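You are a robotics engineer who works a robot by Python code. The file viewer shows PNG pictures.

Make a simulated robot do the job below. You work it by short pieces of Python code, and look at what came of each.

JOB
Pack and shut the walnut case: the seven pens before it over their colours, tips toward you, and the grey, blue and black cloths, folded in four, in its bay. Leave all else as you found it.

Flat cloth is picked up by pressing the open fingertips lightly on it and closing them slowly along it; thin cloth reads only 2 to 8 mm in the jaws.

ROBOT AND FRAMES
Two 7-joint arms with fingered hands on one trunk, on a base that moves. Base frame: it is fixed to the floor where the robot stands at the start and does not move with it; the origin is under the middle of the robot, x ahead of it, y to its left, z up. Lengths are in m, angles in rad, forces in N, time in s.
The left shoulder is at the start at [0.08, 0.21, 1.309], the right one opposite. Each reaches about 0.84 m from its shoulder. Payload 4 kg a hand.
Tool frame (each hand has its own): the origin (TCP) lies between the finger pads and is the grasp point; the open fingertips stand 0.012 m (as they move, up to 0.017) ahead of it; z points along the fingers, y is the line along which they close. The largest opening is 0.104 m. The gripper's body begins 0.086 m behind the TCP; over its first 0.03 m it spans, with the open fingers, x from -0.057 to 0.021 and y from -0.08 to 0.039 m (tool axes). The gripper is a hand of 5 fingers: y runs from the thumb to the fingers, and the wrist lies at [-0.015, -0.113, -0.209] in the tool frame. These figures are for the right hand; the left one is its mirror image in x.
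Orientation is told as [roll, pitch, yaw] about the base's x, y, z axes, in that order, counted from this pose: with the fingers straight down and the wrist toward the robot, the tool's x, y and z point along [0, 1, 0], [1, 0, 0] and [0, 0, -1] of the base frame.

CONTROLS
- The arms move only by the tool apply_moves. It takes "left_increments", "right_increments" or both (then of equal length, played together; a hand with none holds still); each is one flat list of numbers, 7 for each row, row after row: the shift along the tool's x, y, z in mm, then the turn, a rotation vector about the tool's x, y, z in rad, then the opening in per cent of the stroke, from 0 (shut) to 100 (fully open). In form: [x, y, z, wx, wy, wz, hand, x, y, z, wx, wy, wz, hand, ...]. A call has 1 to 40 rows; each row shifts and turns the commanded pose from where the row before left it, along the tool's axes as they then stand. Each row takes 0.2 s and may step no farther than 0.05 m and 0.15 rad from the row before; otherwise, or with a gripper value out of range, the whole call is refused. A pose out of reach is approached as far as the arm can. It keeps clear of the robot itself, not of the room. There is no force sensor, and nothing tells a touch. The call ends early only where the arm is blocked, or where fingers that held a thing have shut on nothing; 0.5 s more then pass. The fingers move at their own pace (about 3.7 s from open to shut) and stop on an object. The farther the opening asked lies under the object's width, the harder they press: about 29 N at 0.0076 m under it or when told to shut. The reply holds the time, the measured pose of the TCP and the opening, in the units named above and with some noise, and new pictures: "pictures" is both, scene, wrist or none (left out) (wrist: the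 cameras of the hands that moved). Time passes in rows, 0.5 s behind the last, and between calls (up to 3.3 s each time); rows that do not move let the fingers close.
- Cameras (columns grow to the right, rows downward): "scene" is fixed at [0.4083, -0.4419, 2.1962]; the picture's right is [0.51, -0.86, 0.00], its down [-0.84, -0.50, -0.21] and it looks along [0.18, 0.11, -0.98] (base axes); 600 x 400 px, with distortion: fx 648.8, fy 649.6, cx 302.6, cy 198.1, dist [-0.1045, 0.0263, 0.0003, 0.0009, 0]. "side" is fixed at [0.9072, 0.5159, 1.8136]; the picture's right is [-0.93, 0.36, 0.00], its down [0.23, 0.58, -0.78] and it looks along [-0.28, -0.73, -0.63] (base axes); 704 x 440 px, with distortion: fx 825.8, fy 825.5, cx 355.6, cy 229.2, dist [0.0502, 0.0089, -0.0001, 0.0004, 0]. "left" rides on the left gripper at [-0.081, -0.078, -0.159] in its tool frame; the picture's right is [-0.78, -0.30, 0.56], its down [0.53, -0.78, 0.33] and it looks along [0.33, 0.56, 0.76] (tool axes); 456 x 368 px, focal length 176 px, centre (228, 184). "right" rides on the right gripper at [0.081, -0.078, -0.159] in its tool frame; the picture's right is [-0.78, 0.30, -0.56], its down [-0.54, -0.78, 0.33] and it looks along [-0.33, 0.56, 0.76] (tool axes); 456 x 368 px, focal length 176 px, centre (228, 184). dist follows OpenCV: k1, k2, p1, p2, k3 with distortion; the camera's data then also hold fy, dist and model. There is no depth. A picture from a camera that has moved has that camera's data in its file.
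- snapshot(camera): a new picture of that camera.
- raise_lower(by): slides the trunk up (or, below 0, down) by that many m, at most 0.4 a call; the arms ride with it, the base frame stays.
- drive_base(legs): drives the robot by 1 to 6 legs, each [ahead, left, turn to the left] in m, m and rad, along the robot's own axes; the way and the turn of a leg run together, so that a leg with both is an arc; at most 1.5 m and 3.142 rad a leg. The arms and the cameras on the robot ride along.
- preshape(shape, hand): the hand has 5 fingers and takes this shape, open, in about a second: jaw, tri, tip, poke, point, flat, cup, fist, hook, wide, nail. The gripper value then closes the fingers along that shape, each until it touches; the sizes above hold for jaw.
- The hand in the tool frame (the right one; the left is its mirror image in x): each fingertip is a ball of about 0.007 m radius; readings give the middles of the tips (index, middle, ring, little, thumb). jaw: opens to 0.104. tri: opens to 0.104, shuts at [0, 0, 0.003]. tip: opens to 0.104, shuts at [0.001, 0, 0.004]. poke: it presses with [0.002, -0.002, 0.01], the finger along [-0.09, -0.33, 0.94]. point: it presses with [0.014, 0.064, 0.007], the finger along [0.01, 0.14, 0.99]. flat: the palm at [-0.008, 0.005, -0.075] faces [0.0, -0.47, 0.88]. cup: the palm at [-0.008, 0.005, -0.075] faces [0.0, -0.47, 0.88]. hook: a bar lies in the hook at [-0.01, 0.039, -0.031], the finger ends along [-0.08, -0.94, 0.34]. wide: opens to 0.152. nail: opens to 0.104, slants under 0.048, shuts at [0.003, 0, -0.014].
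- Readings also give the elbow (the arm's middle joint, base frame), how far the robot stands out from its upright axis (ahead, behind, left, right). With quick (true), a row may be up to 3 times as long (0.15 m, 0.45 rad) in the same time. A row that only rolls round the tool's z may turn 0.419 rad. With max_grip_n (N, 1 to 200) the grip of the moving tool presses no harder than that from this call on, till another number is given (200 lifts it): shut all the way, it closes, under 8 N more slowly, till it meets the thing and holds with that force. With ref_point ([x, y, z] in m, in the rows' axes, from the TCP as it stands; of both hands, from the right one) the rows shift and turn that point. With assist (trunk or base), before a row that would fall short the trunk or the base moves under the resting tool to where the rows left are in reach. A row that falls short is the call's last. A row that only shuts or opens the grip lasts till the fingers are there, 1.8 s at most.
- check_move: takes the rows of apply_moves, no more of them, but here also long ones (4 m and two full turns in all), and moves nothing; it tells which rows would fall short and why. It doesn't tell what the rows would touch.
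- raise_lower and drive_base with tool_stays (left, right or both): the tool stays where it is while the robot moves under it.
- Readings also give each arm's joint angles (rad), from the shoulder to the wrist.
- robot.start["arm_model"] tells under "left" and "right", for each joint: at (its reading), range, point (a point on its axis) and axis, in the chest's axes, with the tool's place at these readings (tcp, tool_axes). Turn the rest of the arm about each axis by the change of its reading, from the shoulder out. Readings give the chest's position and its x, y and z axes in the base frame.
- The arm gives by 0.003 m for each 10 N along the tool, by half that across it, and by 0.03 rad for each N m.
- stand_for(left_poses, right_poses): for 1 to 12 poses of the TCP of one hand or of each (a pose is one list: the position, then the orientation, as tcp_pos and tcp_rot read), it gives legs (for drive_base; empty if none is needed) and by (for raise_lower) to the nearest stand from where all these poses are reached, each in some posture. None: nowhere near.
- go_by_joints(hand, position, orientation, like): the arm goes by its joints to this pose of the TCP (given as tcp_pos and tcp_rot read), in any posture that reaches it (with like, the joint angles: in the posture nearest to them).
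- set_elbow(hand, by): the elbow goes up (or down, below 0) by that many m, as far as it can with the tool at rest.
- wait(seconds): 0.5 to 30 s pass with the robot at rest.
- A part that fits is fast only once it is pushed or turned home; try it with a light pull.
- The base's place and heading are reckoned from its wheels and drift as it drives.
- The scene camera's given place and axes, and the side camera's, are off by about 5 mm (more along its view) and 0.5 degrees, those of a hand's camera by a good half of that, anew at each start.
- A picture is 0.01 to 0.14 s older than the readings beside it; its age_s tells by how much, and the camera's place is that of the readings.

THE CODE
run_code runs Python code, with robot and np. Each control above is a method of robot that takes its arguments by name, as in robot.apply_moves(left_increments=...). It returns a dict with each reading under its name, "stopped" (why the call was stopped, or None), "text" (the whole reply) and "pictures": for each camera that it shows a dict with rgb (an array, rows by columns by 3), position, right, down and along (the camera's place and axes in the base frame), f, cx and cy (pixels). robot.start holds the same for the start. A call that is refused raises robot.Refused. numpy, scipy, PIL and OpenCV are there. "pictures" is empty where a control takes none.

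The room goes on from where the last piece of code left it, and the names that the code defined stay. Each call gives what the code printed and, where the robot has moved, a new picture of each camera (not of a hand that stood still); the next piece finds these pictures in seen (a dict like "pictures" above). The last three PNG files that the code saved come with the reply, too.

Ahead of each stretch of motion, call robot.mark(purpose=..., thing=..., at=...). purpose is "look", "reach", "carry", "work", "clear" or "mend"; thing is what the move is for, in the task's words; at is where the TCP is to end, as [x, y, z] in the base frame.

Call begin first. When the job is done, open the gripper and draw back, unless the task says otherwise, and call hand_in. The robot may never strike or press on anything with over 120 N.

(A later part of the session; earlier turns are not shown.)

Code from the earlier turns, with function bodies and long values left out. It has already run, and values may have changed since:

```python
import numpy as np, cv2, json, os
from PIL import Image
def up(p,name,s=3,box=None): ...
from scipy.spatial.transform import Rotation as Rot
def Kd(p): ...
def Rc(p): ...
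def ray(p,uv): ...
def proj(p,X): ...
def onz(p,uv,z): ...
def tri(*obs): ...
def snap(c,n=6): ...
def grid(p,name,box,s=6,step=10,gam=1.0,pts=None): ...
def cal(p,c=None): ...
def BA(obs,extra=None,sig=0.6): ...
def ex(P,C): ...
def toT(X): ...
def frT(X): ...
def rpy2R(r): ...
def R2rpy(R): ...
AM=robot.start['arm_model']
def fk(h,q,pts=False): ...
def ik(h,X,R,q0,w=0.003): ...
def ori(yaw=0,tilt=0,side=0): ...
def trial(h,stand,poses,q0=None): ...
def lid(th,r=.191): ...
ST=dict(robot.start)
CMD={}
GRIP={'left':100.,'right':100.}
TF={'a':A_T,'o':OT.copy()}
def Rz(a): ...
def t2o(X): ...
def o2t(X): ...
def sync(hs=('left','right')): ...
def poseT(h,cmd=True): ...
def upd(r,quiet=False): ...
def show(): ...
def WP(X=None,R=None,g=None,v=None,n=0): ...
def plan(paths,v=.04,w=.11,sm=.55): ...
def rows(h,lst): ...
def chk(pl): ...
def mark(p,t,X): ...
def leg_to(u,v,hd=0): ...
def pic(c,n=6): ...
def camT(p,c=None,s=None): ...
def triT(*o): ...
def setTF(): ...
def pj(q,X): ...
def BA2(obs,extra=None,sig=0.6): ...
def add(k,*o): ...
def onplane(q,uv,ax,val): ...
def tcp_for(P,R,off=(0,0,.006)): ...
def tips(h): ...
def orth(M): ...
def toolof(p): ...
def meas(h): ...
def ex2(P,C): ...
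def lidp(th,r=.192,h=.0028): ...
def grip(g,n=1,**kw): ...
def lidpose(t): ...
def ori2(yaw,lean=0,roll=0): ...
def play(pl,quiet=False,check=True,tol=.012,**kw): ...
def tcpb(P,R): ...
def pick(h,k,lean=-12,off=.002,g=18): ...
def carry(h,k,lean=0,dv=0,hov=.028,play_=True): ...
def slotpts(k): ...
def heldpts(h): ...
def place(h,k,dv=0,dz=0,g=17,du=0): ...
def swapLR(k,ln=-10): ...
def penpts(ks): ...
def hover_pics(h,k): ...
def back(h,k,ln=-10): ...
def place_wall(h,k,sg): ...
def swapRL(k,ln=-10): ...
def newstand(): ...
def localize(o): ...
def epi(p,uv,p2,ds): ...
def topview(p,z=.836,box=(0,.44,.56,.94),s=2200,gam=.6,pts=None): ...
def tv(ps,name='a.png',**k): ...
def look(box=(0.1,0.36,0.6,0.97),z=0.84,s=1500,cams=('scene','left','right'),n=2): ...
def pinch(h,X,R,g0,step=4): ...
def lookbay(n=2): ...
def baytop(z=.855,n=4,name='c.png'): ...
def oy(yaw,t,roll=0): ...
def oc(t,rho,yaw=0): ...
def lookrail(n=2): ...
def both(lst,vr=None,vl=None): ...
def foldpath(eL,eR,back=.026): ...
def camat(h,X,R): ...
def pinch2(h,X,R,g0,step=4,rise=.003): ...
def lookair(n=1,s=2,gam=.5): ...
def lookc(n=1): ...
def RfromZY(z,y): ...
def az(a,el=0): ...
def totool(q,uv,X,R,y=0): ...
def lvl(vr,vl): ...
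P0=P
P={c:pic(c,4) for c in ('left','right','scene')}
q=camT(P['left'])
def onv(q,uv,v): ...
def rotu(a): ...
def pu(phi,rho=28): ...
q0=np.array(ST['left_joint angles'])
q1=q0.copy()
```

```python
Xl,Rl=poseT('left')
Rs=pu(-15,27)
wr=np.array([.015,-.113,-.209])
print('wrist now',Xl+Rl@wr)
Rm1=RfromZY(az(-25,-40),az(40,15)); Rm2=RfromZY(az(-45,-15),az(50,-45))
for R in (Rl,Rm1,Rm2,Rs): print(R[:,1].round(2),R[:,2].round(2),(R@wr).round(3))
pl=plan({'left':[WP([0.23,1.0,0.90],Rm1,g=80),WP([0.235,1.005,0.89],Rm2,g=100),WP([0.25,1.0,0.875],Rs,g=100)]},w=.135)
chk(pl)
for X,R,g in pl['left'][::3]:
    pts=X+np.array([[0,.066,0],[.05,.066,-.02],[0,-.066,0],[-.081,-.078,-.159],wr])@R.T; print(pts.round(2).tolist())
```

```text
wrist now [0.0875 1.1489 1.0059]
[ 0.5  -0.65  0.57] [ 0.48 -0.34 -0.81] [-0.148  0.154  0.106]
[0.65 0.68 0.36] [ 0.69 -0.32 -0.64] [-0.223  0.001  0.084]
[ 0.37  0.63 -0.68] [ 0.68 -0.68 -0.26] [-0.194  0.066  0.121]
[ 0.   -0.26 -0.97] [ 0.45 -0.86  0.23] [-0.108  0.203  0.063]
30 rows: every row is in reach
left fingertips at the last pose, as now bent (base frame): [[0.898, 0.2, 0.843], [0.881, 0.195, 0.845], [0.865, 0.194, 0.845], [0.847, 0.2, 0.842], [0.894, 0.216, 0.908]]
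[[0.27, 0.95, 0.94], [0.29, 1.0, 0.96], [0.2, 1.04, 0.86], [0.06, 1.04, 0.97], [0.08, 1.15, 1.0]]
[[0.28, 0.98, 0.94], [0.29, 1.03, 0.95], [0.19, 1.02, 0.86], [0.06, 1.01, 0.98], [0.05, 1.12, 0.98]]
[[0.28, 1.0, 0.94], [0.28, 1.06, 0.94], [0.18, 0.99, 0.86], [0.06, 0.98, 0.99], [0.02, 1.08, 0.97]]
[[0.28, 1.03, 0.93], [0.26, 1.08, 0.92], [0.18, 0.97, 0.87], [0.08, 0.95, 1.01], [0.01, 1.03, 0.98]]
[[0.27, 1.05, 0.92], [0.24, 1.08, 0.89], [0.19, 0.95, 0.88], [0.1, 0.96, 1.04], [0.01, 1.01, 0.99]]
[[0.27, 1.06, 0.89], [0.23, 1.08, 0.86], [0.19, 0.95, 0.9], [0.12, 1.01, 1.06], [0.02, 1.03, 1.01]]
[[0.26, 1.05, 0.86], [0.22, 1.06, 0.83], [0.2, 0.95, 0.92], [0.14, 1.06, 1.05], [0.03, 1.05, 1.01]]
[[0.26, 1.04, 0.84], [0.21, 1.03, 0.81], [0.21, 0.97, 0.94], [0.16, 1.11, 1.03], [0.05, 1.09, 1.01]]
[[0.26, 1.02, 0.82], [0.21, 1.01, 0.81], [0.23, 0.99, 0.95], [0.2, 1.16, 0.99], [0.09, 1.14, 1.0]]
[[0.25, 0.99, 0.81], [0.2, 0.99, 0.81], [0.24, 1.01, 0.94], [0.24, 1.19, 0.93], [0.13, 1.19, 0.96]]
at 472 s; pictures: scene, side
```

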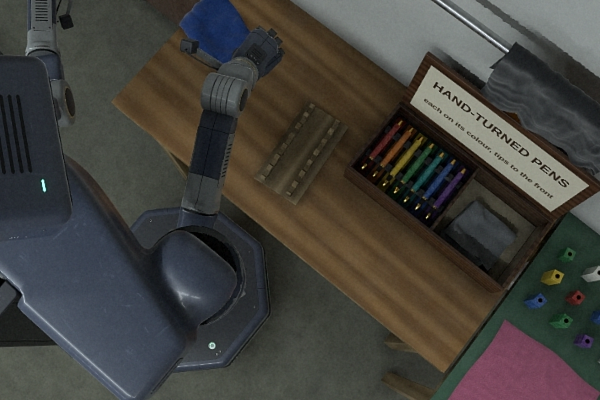

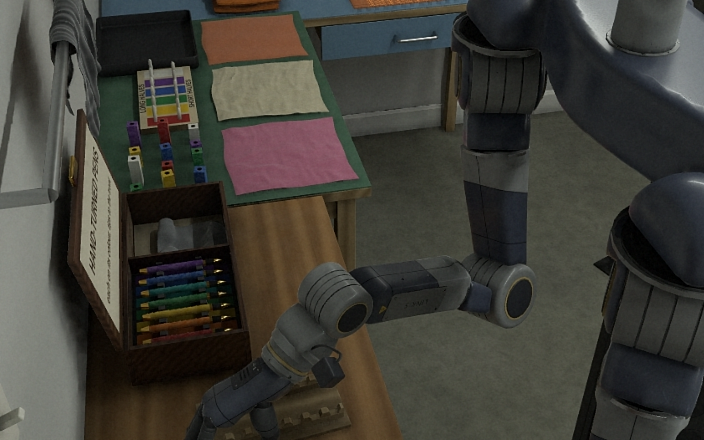

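```python
mark('reach','blue cloth',[0.25,1.0,0.81])
play(pl,True)
r=robot.raise_lower(by=-0.065,tool_stays='right'); upd(r,True); print(r.get('stopped')); sync(); show()
P={c:pic(c,2) for c in ('left','right','scene')}
Image.fromarray(np.hstack([cv2.resize((255*(P[c]['rgb']/255.)**.5).astype(np.uint8),None,fx=2,fy=2,interpolation=cv2.INTER_CUBIC) for c in ('left','right')])).save('a.png')
tv([P['right']],'b.png',box=(0.16,0.38,0.70,0.98),z=0.84,s=2400)
```

```text
None
left T [0.2498 1.0012 0.81  ] dcmd mm [0. 0. 0.] rot err 0.000 gap 0.0988 q [ 0.85  0.88 -0.09  0.05  1.06 -1.66  0.93] elb [-0.03  1.01  1.04]
right T [0.2395 0.7103 0.9809] dcmd mm [0. 0. 0.] rot err 0.000 gap 0.0411 q [-1.27  0.52  0.79  1.82  2.74  1.31 -2.71] elb [-0.13  0.55  0.97]
t 480.3 chest [-0.2386  0.6301  1.2431]
at 480 s; pictures: scene, left, side, a.png, b.png
```

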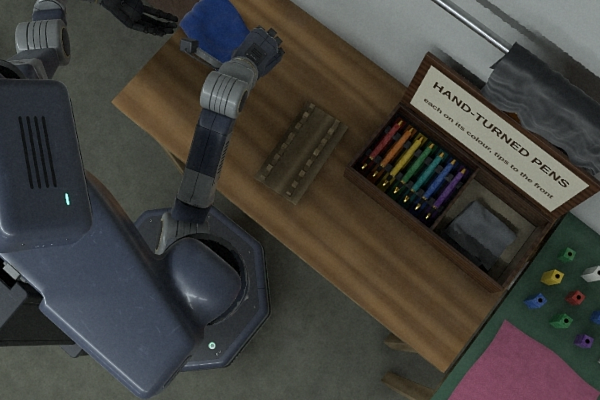

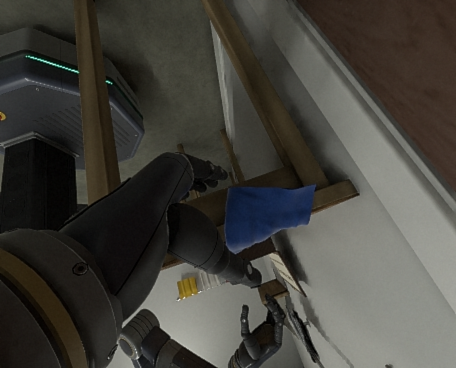

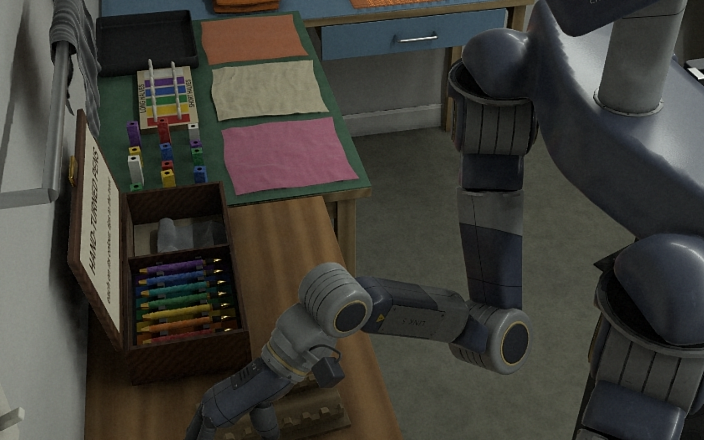

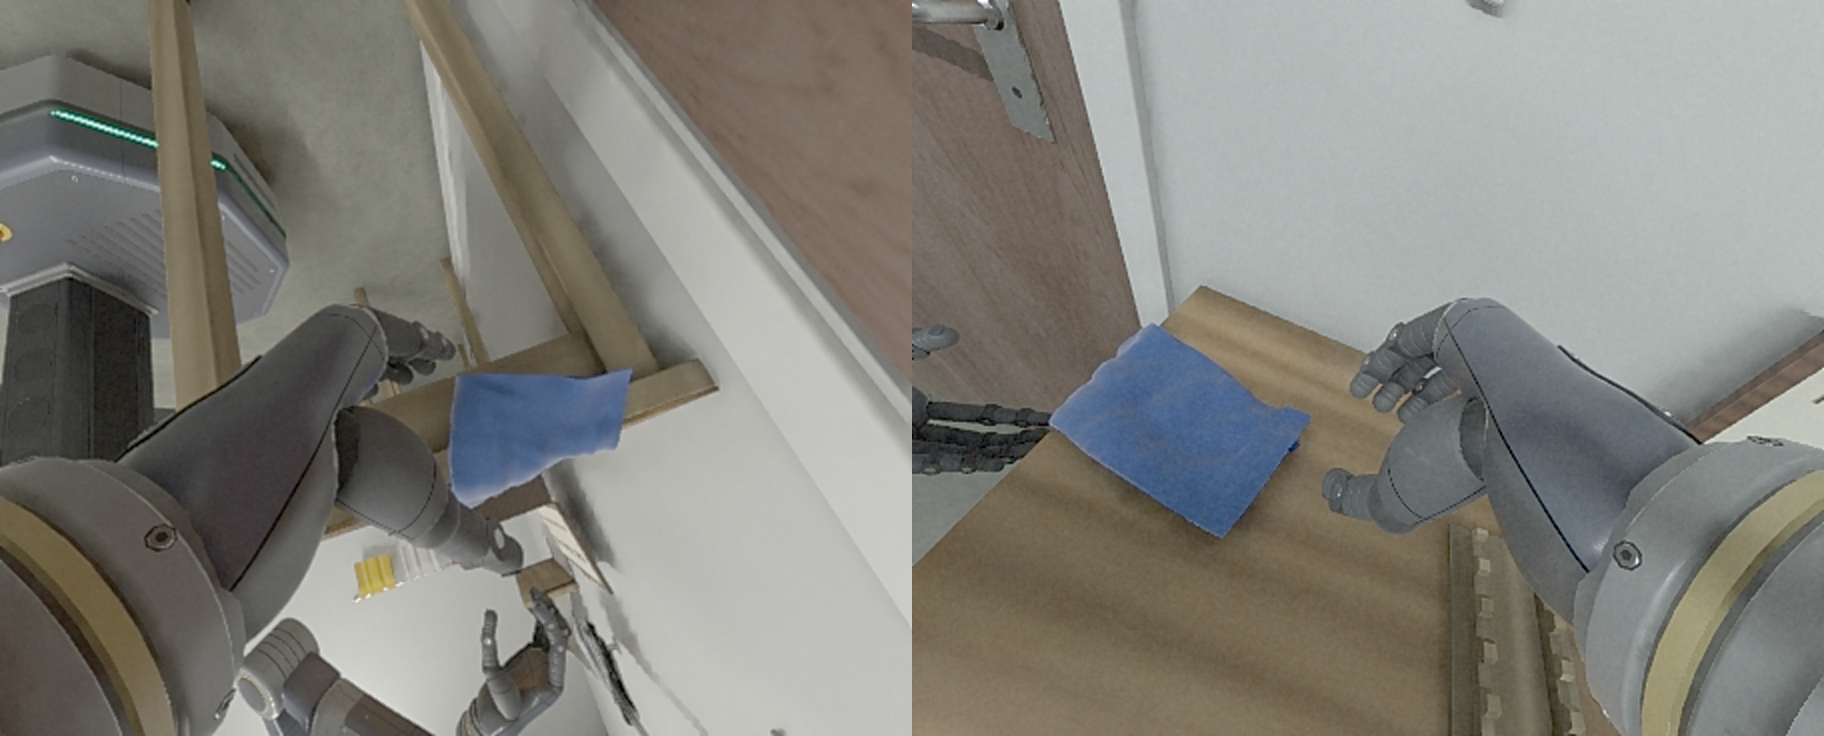

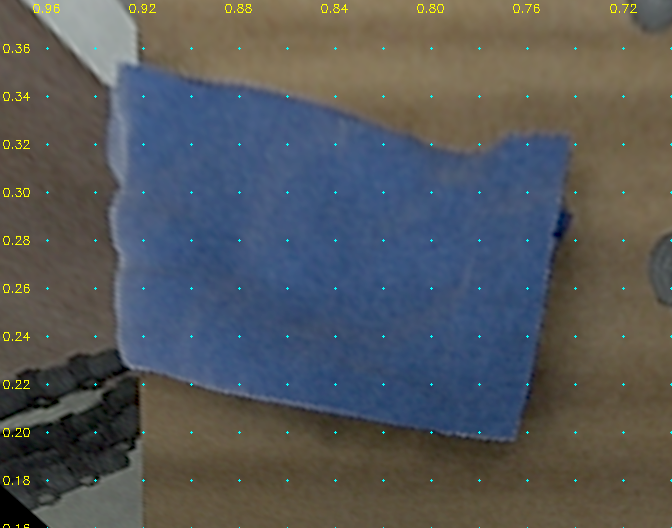

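```python
PL0=P0['left']; PL1=pic('left',4)
grid(camT(PL1),'a.png',(195,150,365,270),s=8,gam=.42)
print('table corner top',triT((PL0,(229.5,209)),(PL1,(359.5,194.5))))
print('table corner under',triT((PL0,(237,215)),(PL1,(350,179.5))))
print('flap far corner',triT((PL0,(247,230)),(PL1,(316,184.5))))
for uv in [(228,188),(245,187),(270,188),(290,189)]:
    print(uv); epi(PL1,uv,[PL0],[.24,.25,.26,.27,.28,.29])
```

```text
table corner top (array([0.4402, 0.9267, 0.8303]), [array([-0.5, -0.1]), array([-0.9, -0.5])])
table corner under (array([0.4409, 0.926 , 0.8052]), [array([-0.3, -0.1]), array([-0.6, -0.3])])
flap far corner (array([0.3725, 0.9581, 0.8001]), [array([-0.3, -0.1]), array([-0.4, -0.2])])
(228, 188)
[0.259 0.962 0.765] [[303.5, 252.2]]
[0.259 0.953 0.762] [[306.8, 247.4]]
[0.26  0.943 0.759] [[310.0, 242.8]]
[0.26  0.934 0.756] [[313.1, 238.4]]
[0.261 0.924 0.753] [[316.2, 234.1]]
[0.261 0.915 0.75 ] [[319.1, 230.0]]
(245, 187)
[0.281 0.962 0.772] [[289.2, 247.2]]
[0.283 0.953 0.769] [[292.0, 242.6]]
[0.284 0.943 0.766] [[294.7, 238.2]]
[0.285 0.934 0.763] [[297.3, 234.0]]
[0.287 0.924 0.761] [[299.8, 229.9]]
[0.288 0.915 0.758] [[302.3, 226.0]]
(270, 188)
[0.311 0.965 0.785] [[270.1, 241.2]]
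[0.314 0.956 0.783] [[272.3, 236.9]]
[0.317 0.946 0.781] [[274.5, 232.8]]
[0.319 0.937 0.779] [[276.5, 228.8]]
[0.322 0.927 0.777] [[278.5, 225.0]]
[0.324 0.918 0.774] [[280.4, 221.3]]
(290, 189)
[0.333 0.97  0.797] [[256.6, 238.5]]
[0.337 0.961 0.795] [[258.5, 234.3]]
[0.34  0.951 0.793] [[260.3, 230.3]]
[0.344 0.942 0.791] [[262.0, 226.5]]
[0.347 0.933 0.79 ] [[263.7, 222.8]]
[0.351 0.924 0.788] [[265.3, 219.3]]
at 480 s; pictures: a.png
```

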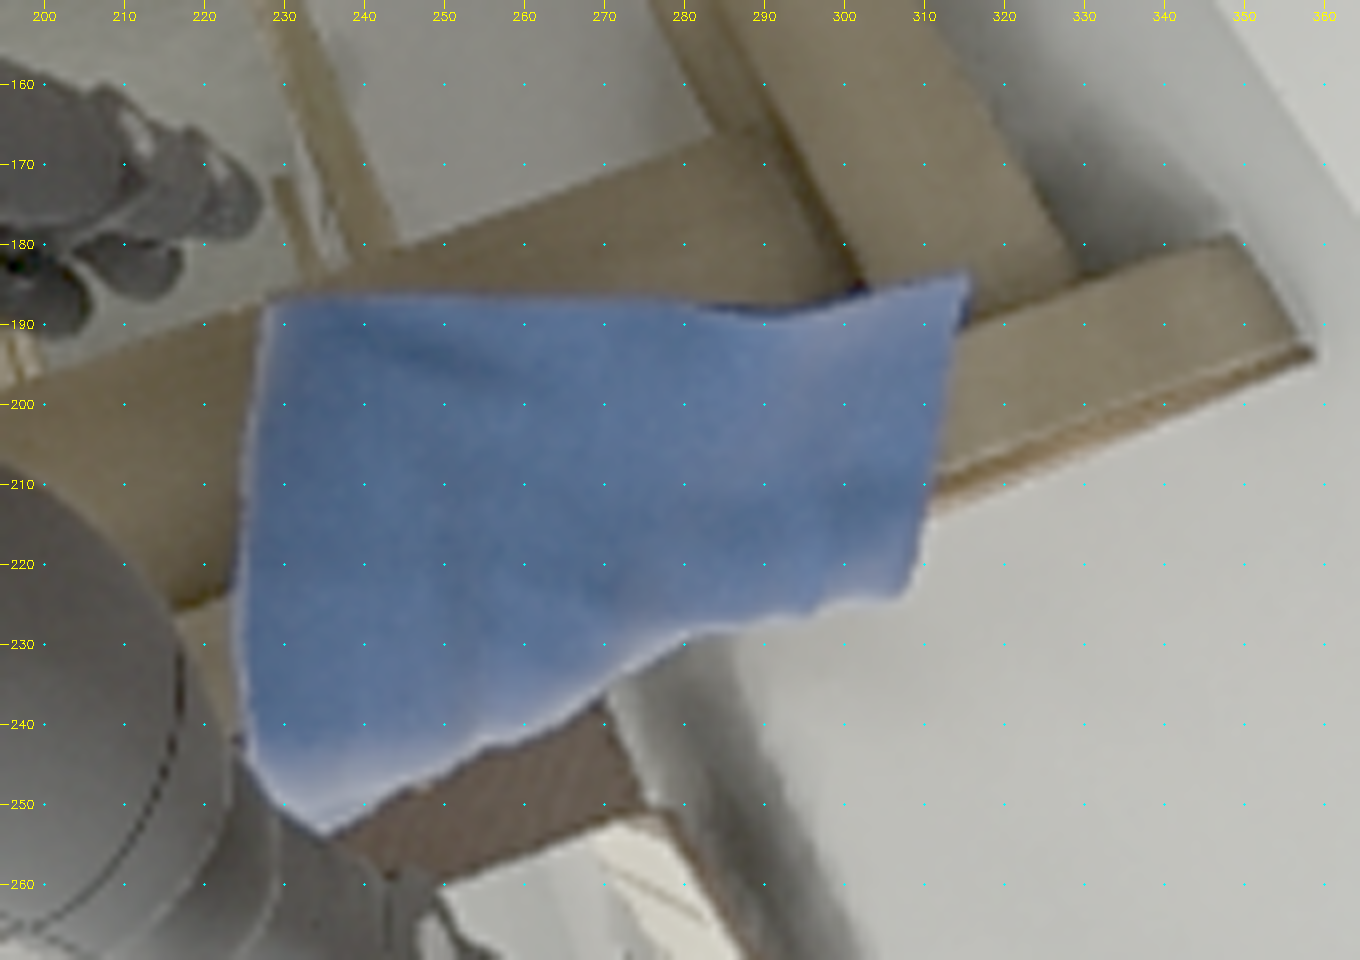

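```python
def plane(p,a,b):
    q=camT(p); n=np.cross(ray(q,a),ray(q,b)); n/=np.linalg.norm(n); return n,n@q['position']
n1,d1=plane(PL0,(310,226),(384,230.5)); n2,d2=plane(PL1,(243,180),(284,166))
print('apron lower edge',np.linalg.solve(np.array([n1,n2,[1,0,0]]),[d1,d2,.3]))
print(np.round(ST['left_fingertips'],3))
def fp(F,R,g): return np.array(F)-R@np.array([.003,.007+.051*g/100,.003])
def fwp(F,R,g,v=None,n=0): return WP(fp(F,R,g),R,g,v,n)
def smoothg(pl,h,keys):
    "keys: (row fraction, opening)"
    n=len(pl[h]); f=np.linspace(0,1,n+1)[1:]; g=np.interp(f,[k[0] for k in keys],[k[1] for k in keys]); pl[h]=[(a,b,float(c)) for (a,b,_),c in zip(pl[h],g)]
# path of the fingertip point itself
def planF(h,wps,keys,v=.012):
    X,R=poseT(h); g0=GRIP[h]; F0=X+R@np.array([.003,.007+.051*g0/100,.003])
    old=CMD[h]; CMD[h]=(t2o(F0),old[1])
    try: pl=plan({h:wps},v=v)
    finally: CMD[h]=old
    smoothg(pl,h,keys); pl[h]=[(fp(F,R,g),R,g) for F,R,g in pl[h]]; return pl
pl=planF('left',[WP([0.288,0.968,0.745],pu(-15,37)),WP([0.308,0.925,0.747],pu(-15,37)),WP([0.308,0.927,0.772],pu(-15,35),v=.008),WP([0.306,0.946,0.798],pu(-12,29),v=.008),WP([0.303,0.960,0.820],pu(-5,28),v=.008)],[(0,100),(.42,100),(1,45)])
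chk(pl)
for X,R,g in pl['left'][1::2]:
    y=.007+.051*g/100
    print(round(g),(X+np.array([[-.006,y,.003],[.028,y,0],[.043,y,-.017],[0,-y,.002]])@R.T).round(3).tolist())
```

```text
apron lower edge [0.3    0.9038 0.7418]
[[-0.006  0.059  0.003]
 [ 0.011  0.059  0.004]
 [ 0.027  0.06   0.   ]
 [ 0.042  0.053 -0.017]
 [-0.    -0.059  0.002]]
20 rows: every row is in reach
left fingertips at the last pose, as now bent (base frame): [[0.945, 0.161, 0.79], [0.93, 0.155, 0.791], [0.913, 0.153, 0.79], [0.893, 0.165, 0.797], [0.941, 0.17, 0.908]]
100 [[0.269, 0.982, 0.751], [0.238, 0.968, 0.754], [0.216, 0.975, 0.753], [0.263, 1.01, 0.863]]
100 [[0.289, 0.975, 0.745], [0.26, 0.958, 0.75], [0.238, 0.963, 0.748], [0.284, 1.002, 0.858]]
100 [[0.303, 0.957, 0.744], [0.274, 0.94, 0.749], [0.251, 0.944, 0.748], [0.297, 0.985, 0.857]]
100 [[0.312, 0.936, 0.746], [0.283, 0.919, 0.75], [0.261, 0.923, 0.749], [0.307, 0.964, 0.858]]
92 [[0.315, 0.931, 0.757], [0.286, 0.914, 0.762], [0.264, 0.919, 0.761], [0.31, 0.956, 0.863]]
83 [[0.315, 0.934, 0.772], [0.285, 0.917, 0.777], [0.264, 0.923, 0.775], [0.31, 0.956, 0.868]]
73 [[0.315, 0.942, 0.786], [0.284, 0.927, 0.789], [0.262, 0.934, 0.788], [0.309, 0.961, 0.873]]
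64 [[0.314, 0.951, 0.799], [0.282, 0.937, 0.801], [0.261, 0.945, 0.8], [0.308, 0.965, 0.877]]
54 [[0.312, 0.96, 0.812], [0.281, 0.946, 0.814], [0.259, 0.954, 0.813], [0.306, 0.966, 0.881]]
45 [[0.311, 0.964, 0.82], [0.28, 0.951, 0.821], [0.258, 0.959, 0.82], [0.305, 0.968, 0.879]]
at 480 s; pictures: scene, side
```

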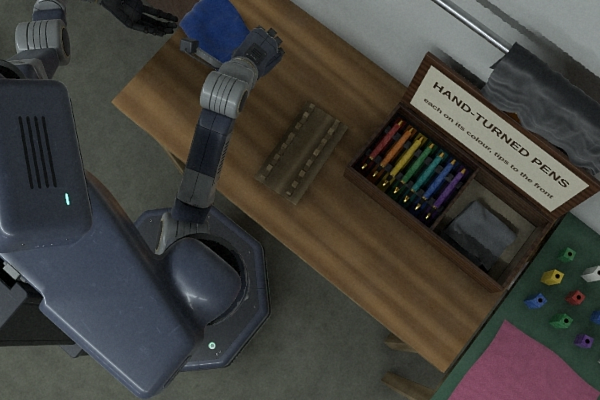

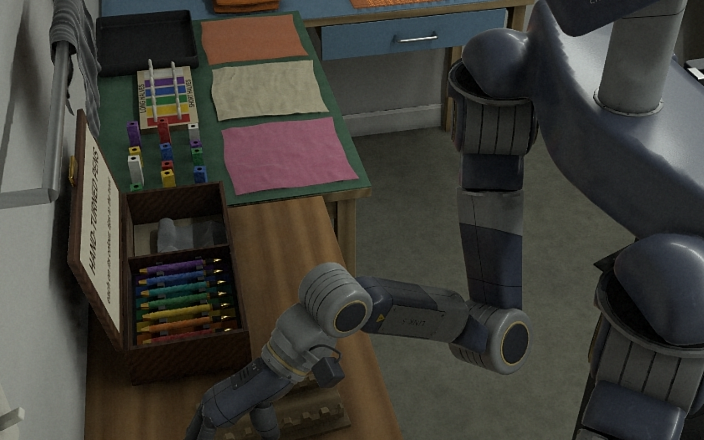

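```python
pl=planF('left',[WP([0.290,0.970,0.741],pu(-15,38)),WP([0.308,0.927,0.742],pu(-15,37)),WP([0.308,0.928,0.772],pu(-15,35),v=.008),WP([0.306,0.946,0.798],pu(-12,29),v=.008),WP([0.303,0.960,0.820],pu(-5,28),v=.008)],[(0,100),(.42,100),(1,45)])
mark('reach','blue cloth',pl['left'][-1][0])
play(pl,True); show()
def lookL(n=2):
    P={c:pic(c,n) for c in ('left','right','scene')}
    grid(camT(P['left']),'a.png',(165,150,345,290),s=7,gam=.42)
    grid(camT(P['right']),'b.png',(0,135,215,280),s=6,gam=.45)
    grid(camT(P['scene']),'c.png',(140,0,260,80),s=9,gam=.45); return P
P=lookL()
```

```text
left T [0.3042 0.9664 0.8494] dcmd mm [-0.1 -0.3 -0.1] rot err 0.008 gap 0.0473 q [ 0.73  0.7  -0.08  0.64  1.01 -1.64  1.29] elb [-0.04  0.96  1.  ]
right T [0.2395 0.7104 0.9801] dcmd mm [-0.   0.1 -0.8] rot err 0.001 gap 0.0411 q [-1.27  0.52  0.79  1.82  2.74  1.3  -2.71] elb [-0.13  0.55  0.97]
t 485.0 chest [-0.2384  0.63    1.2431]
at 485 s; pictures: scene, left, side, a.png, b.png, c.png
```

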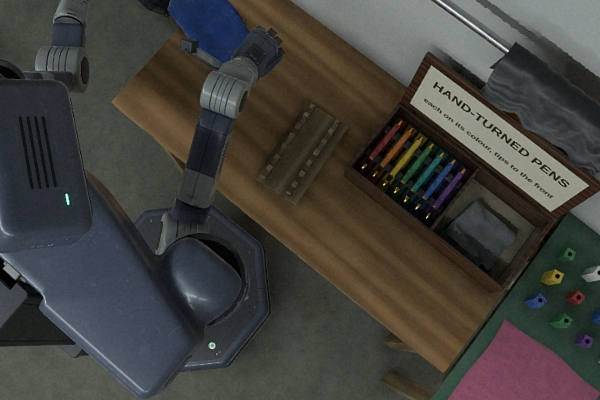

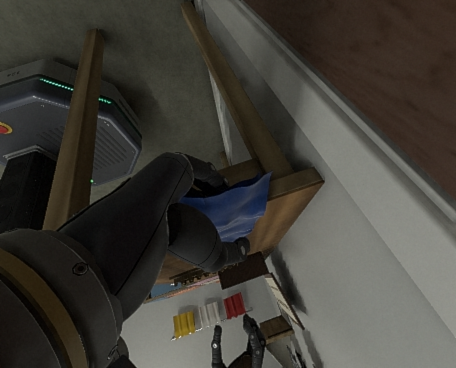

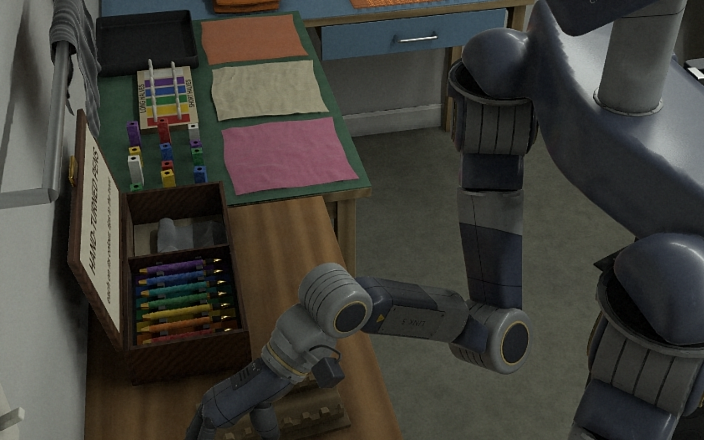

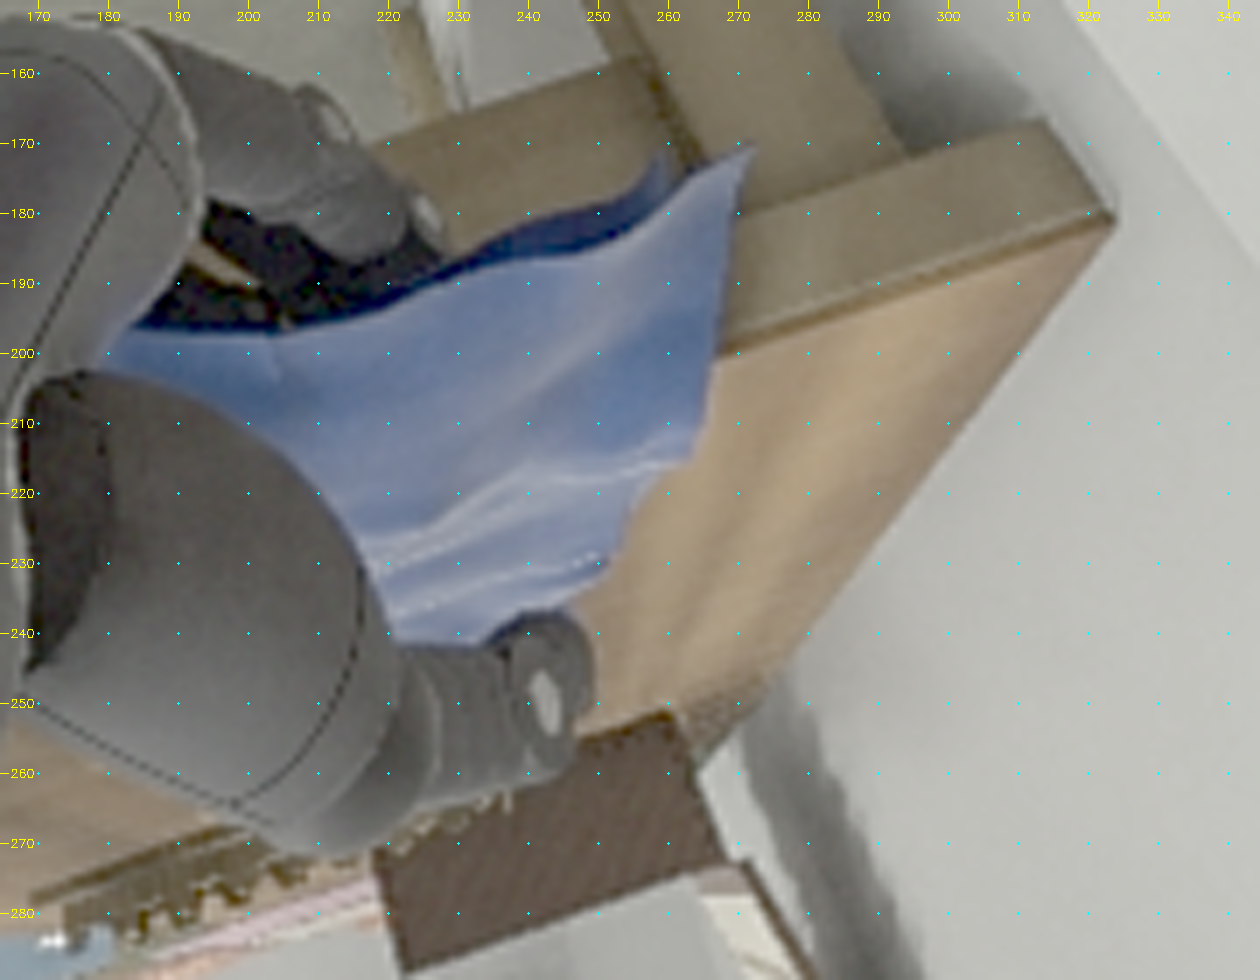

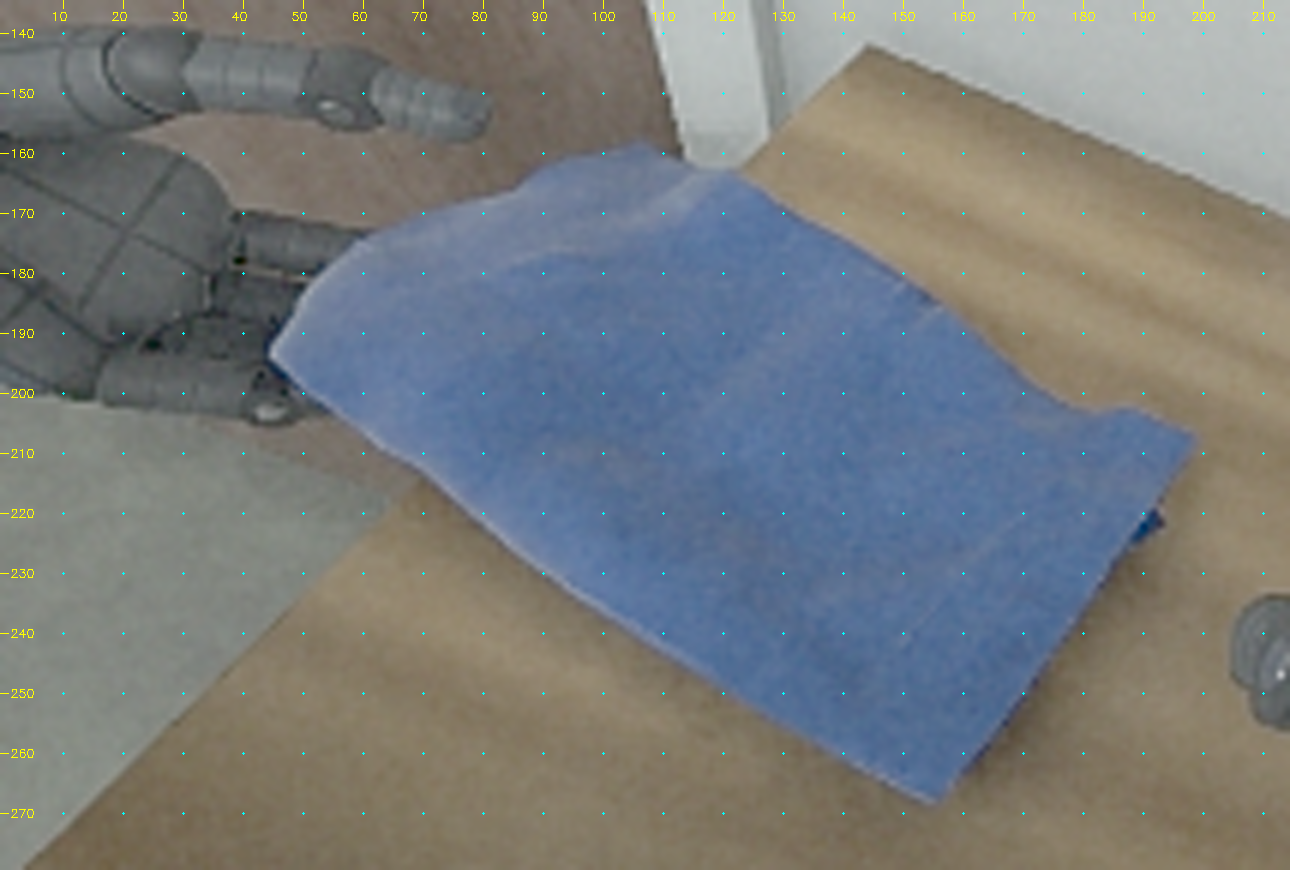

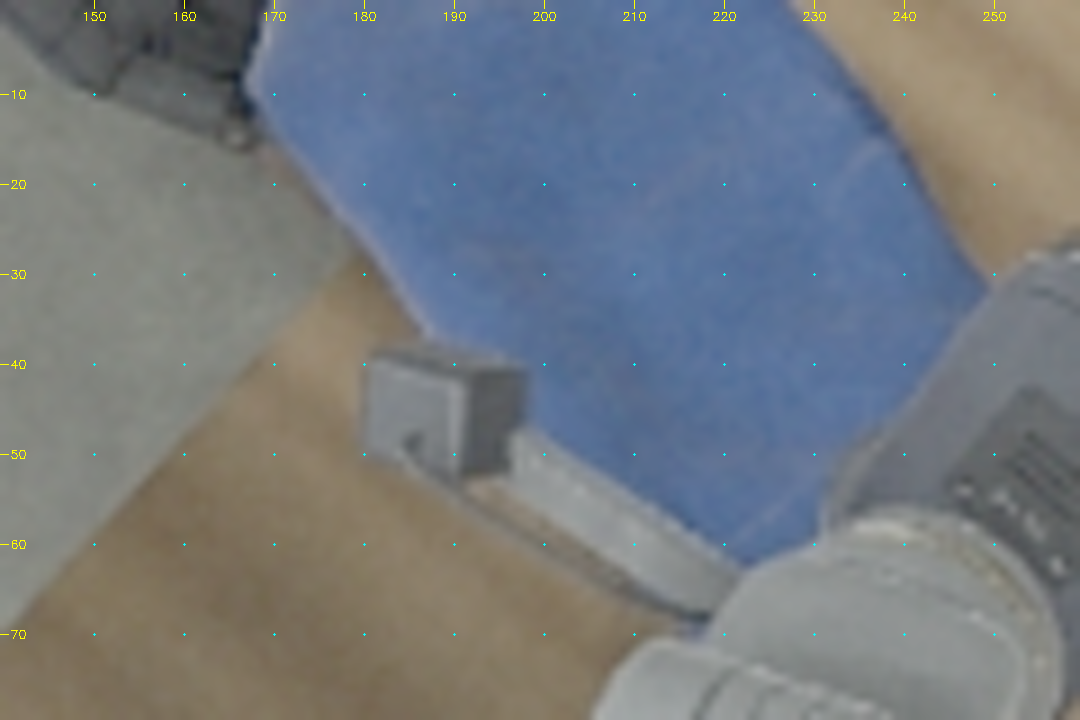

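```python
print(tips('left').round(3))
for uv in [(185,196),(205,197),(218,194),(228,189),(240,186.5),(252,184),(272,170.5)]:
    print(uv); epi(P['left'],uv,[P['right']],[.15,.16,.17,.18,.19,.20,.21])
print([pj(camT(P['right']),t).round(1) for t in tips('left')])
print([pj(camT(P['left']),t).round(1) for t in tips('left')])
```

```text
[[0.311 0.963 0.819]
 [0.296 0.955 0.82 ]
 [0.28  0.95  0.823]
 [0.261 0.954 0.82 ]
 [0.306 0.966 0.879]]
(185, 196)
[0.273 1.02  0.837] [[38.7, 170.2]]
[0.271 1.012 0.832] [[43.8, 174.6]]
[0.269 1.003 0.827] [[48.9, 179.0]]
[0.267 0.994 0.822] [[53.9, 183.3]]
[0.265 0.986 0.817] [[58.8, 187.6]]
[0.263 0.977 0.813] [[63.6, 191.7]]
[0.261 0.969 0.808] [[68.3, 195.8]]
(205, 197)
[0.288 1.015 0.841] [[48.5, 164.0]]
[0.287 1.006 0.836] [[54.0, 168.0]]
[0.286 0.998 0.832] [[59.5, 172.0]]
[0.285 0.989 0.827] [[64.9, 175.8]]
[0.284 0.98  0.823] [[70.1, 179.6]]
[0.283 0.971 0.818] [[75.3, 183.3]]
[0.282 0.962 0.814] [[80.3, 187.0]]
(218, 194)
[0.299 1.014 0.842] [[54.6, 160.1]]
[0.299 1.005 0.837] [[60.4, 163.8]]
[0.299 0.996 0.833] [[66.1, 167.4]]
[0.299 0.988 0.828] [[71.6, 171.0]]
[0.298 0.979 0.824] [[77.0, 174.5]]
[0.298 0.97  0.819] [[82.3, 177.8]]
[0.298 0.961 0.815] [[87.4, 181.2]]
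(228, 189)
[0.308 1.015 0.84 ] [[59.2, 157.2]]
[0.309 1.006 0.836] [[65.1, 160.7]]
[0.309 0.997 0.831] [[70.8, 164.1]]
[0.31  0.988 0.827] [[76.4, 167.4]]
[0.31  0.98  0.822] [[81.9, 170.6]]
[0.311 0.971 0.818] [[87.2, 173.8]]
[0.311 0.962 0.813] [[92.4, 176.8]]
(240, 186.5)
[0.319 1.015 0.842] [[63.7, 153.3]]
[0.32  1.006 0.837] [[69.7, 156.5]]
[0.321 0.998 0.833] [[75.5, 159.6]]
[0.322 0.989 0.829] [[81.2, 162.7]]
[0.323 0.98  0.824] [[86.8, 165.7]]
[0.325 0.971 0.82 ] [[92.2, 168.5]]
[0.326 0.962 0.815] [[97.4, 171.3]]
(252, 184)
[0.329 1.016 0.844] [[67.5, 149.3]]
[0.331 1.007 0.839] [[73.7, 152.3]]
[0.333 0.999 0.835] [[79.6, 155.2]]
[0.334 0.99  0.831] [[85.4, 157.9]]
[0.336 0.981 0.826] [[91.0, 160.7]]
[0.338 0.972 0.822] [[96.4, 163.3]]
[0.34  0.963 0.818] [[101.7, 165.9]]
(272, 170.5)
[0.347 1.023 0.841] [[72.8, 143.6]]
[0.351 1.015 0.836] [[78.9, 146.2]]
[0.354 1.006 0.832] [[84.8, 148.7]]
[0.357 0.998 0.827] [[90.6, 151.1]]
[0.36  0.989 0.823] [[96.1, 153.4]]
[0.363 0.981 0.818] [[101.5, 155.6]]
[0.366 0.973 0.814] [[106.7, 157.8]]
[array([ 90.8, 174.7]), array([ 88.6, 181.7]), array([ 83.9, 187.5]), array([ 73.6, 195.4]), array([ 76.8, 153.4])]
[array([229.3, 192.7]), array([217.9, 200.2]), array([207. , 207.8]), array([190.5, 210.3]), array([242.5, 244.8])]
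at 485 s; pictures: none, as the robot has not moved
```

```python
X,R=poseT('left'); F0=X+R@np.array([.003,.007+.051*.45,.003]); F1=F0+[.002,.0,.010]
gs=[40,35,30,25,20,15,10,5,0,0,0]
seq=[(fp(F0+(F1-F0)*min(1,(i+1)/9),R,max(g,4)),R,g) for i,g in enumerate(gs)]
mark('reach','blue cloth',seq[-1][0])
r=robot.apply_moves(left_increments=rows('left',seq),max_grip_n=12); upd(r,True); print(r.get('stopped'))
CMD['left']=(t2o(seq[-1][0]),Rz(TF['a'])@R); GRIP['left']=0; show(); print(np.round(ST['left_fingertips'],4))
P=lookL()
```

```text
None
left T [0.3064 0.964  0.839 ] dcmd mm [ 0.1 -0.9  0.4] rot err 0.008 gap 0.0 q [ 0.72  0.71 -0.08  0.58  1.01 -1.61  1.26] elb [-0.03  0.96  1.  ]
right T [0.2394 0.7103 0.9802] dcmd mm [-0.1  0.  -0.6] rot err 0.000 gap 0.0411 q [-1.27  0.52  0.79  1.82  2.74  1.3  -2.71] elb [-0.13  0.55  0.97]
t 488.2 chest [-0.2385  0.6299  1.2431]
[[-0.0063  0.0044  0.0041]
 [ 0.0112  0.0023  0.004 ]
 [ 0.0267  0.0002 -0.0004]
 [ 0.0425  0.0024 -0.0119]
 [ 0.001  -0.0068  0.0039]]
at 488 s; pictures: scene, left, side, a.png, b.png, c.png
```

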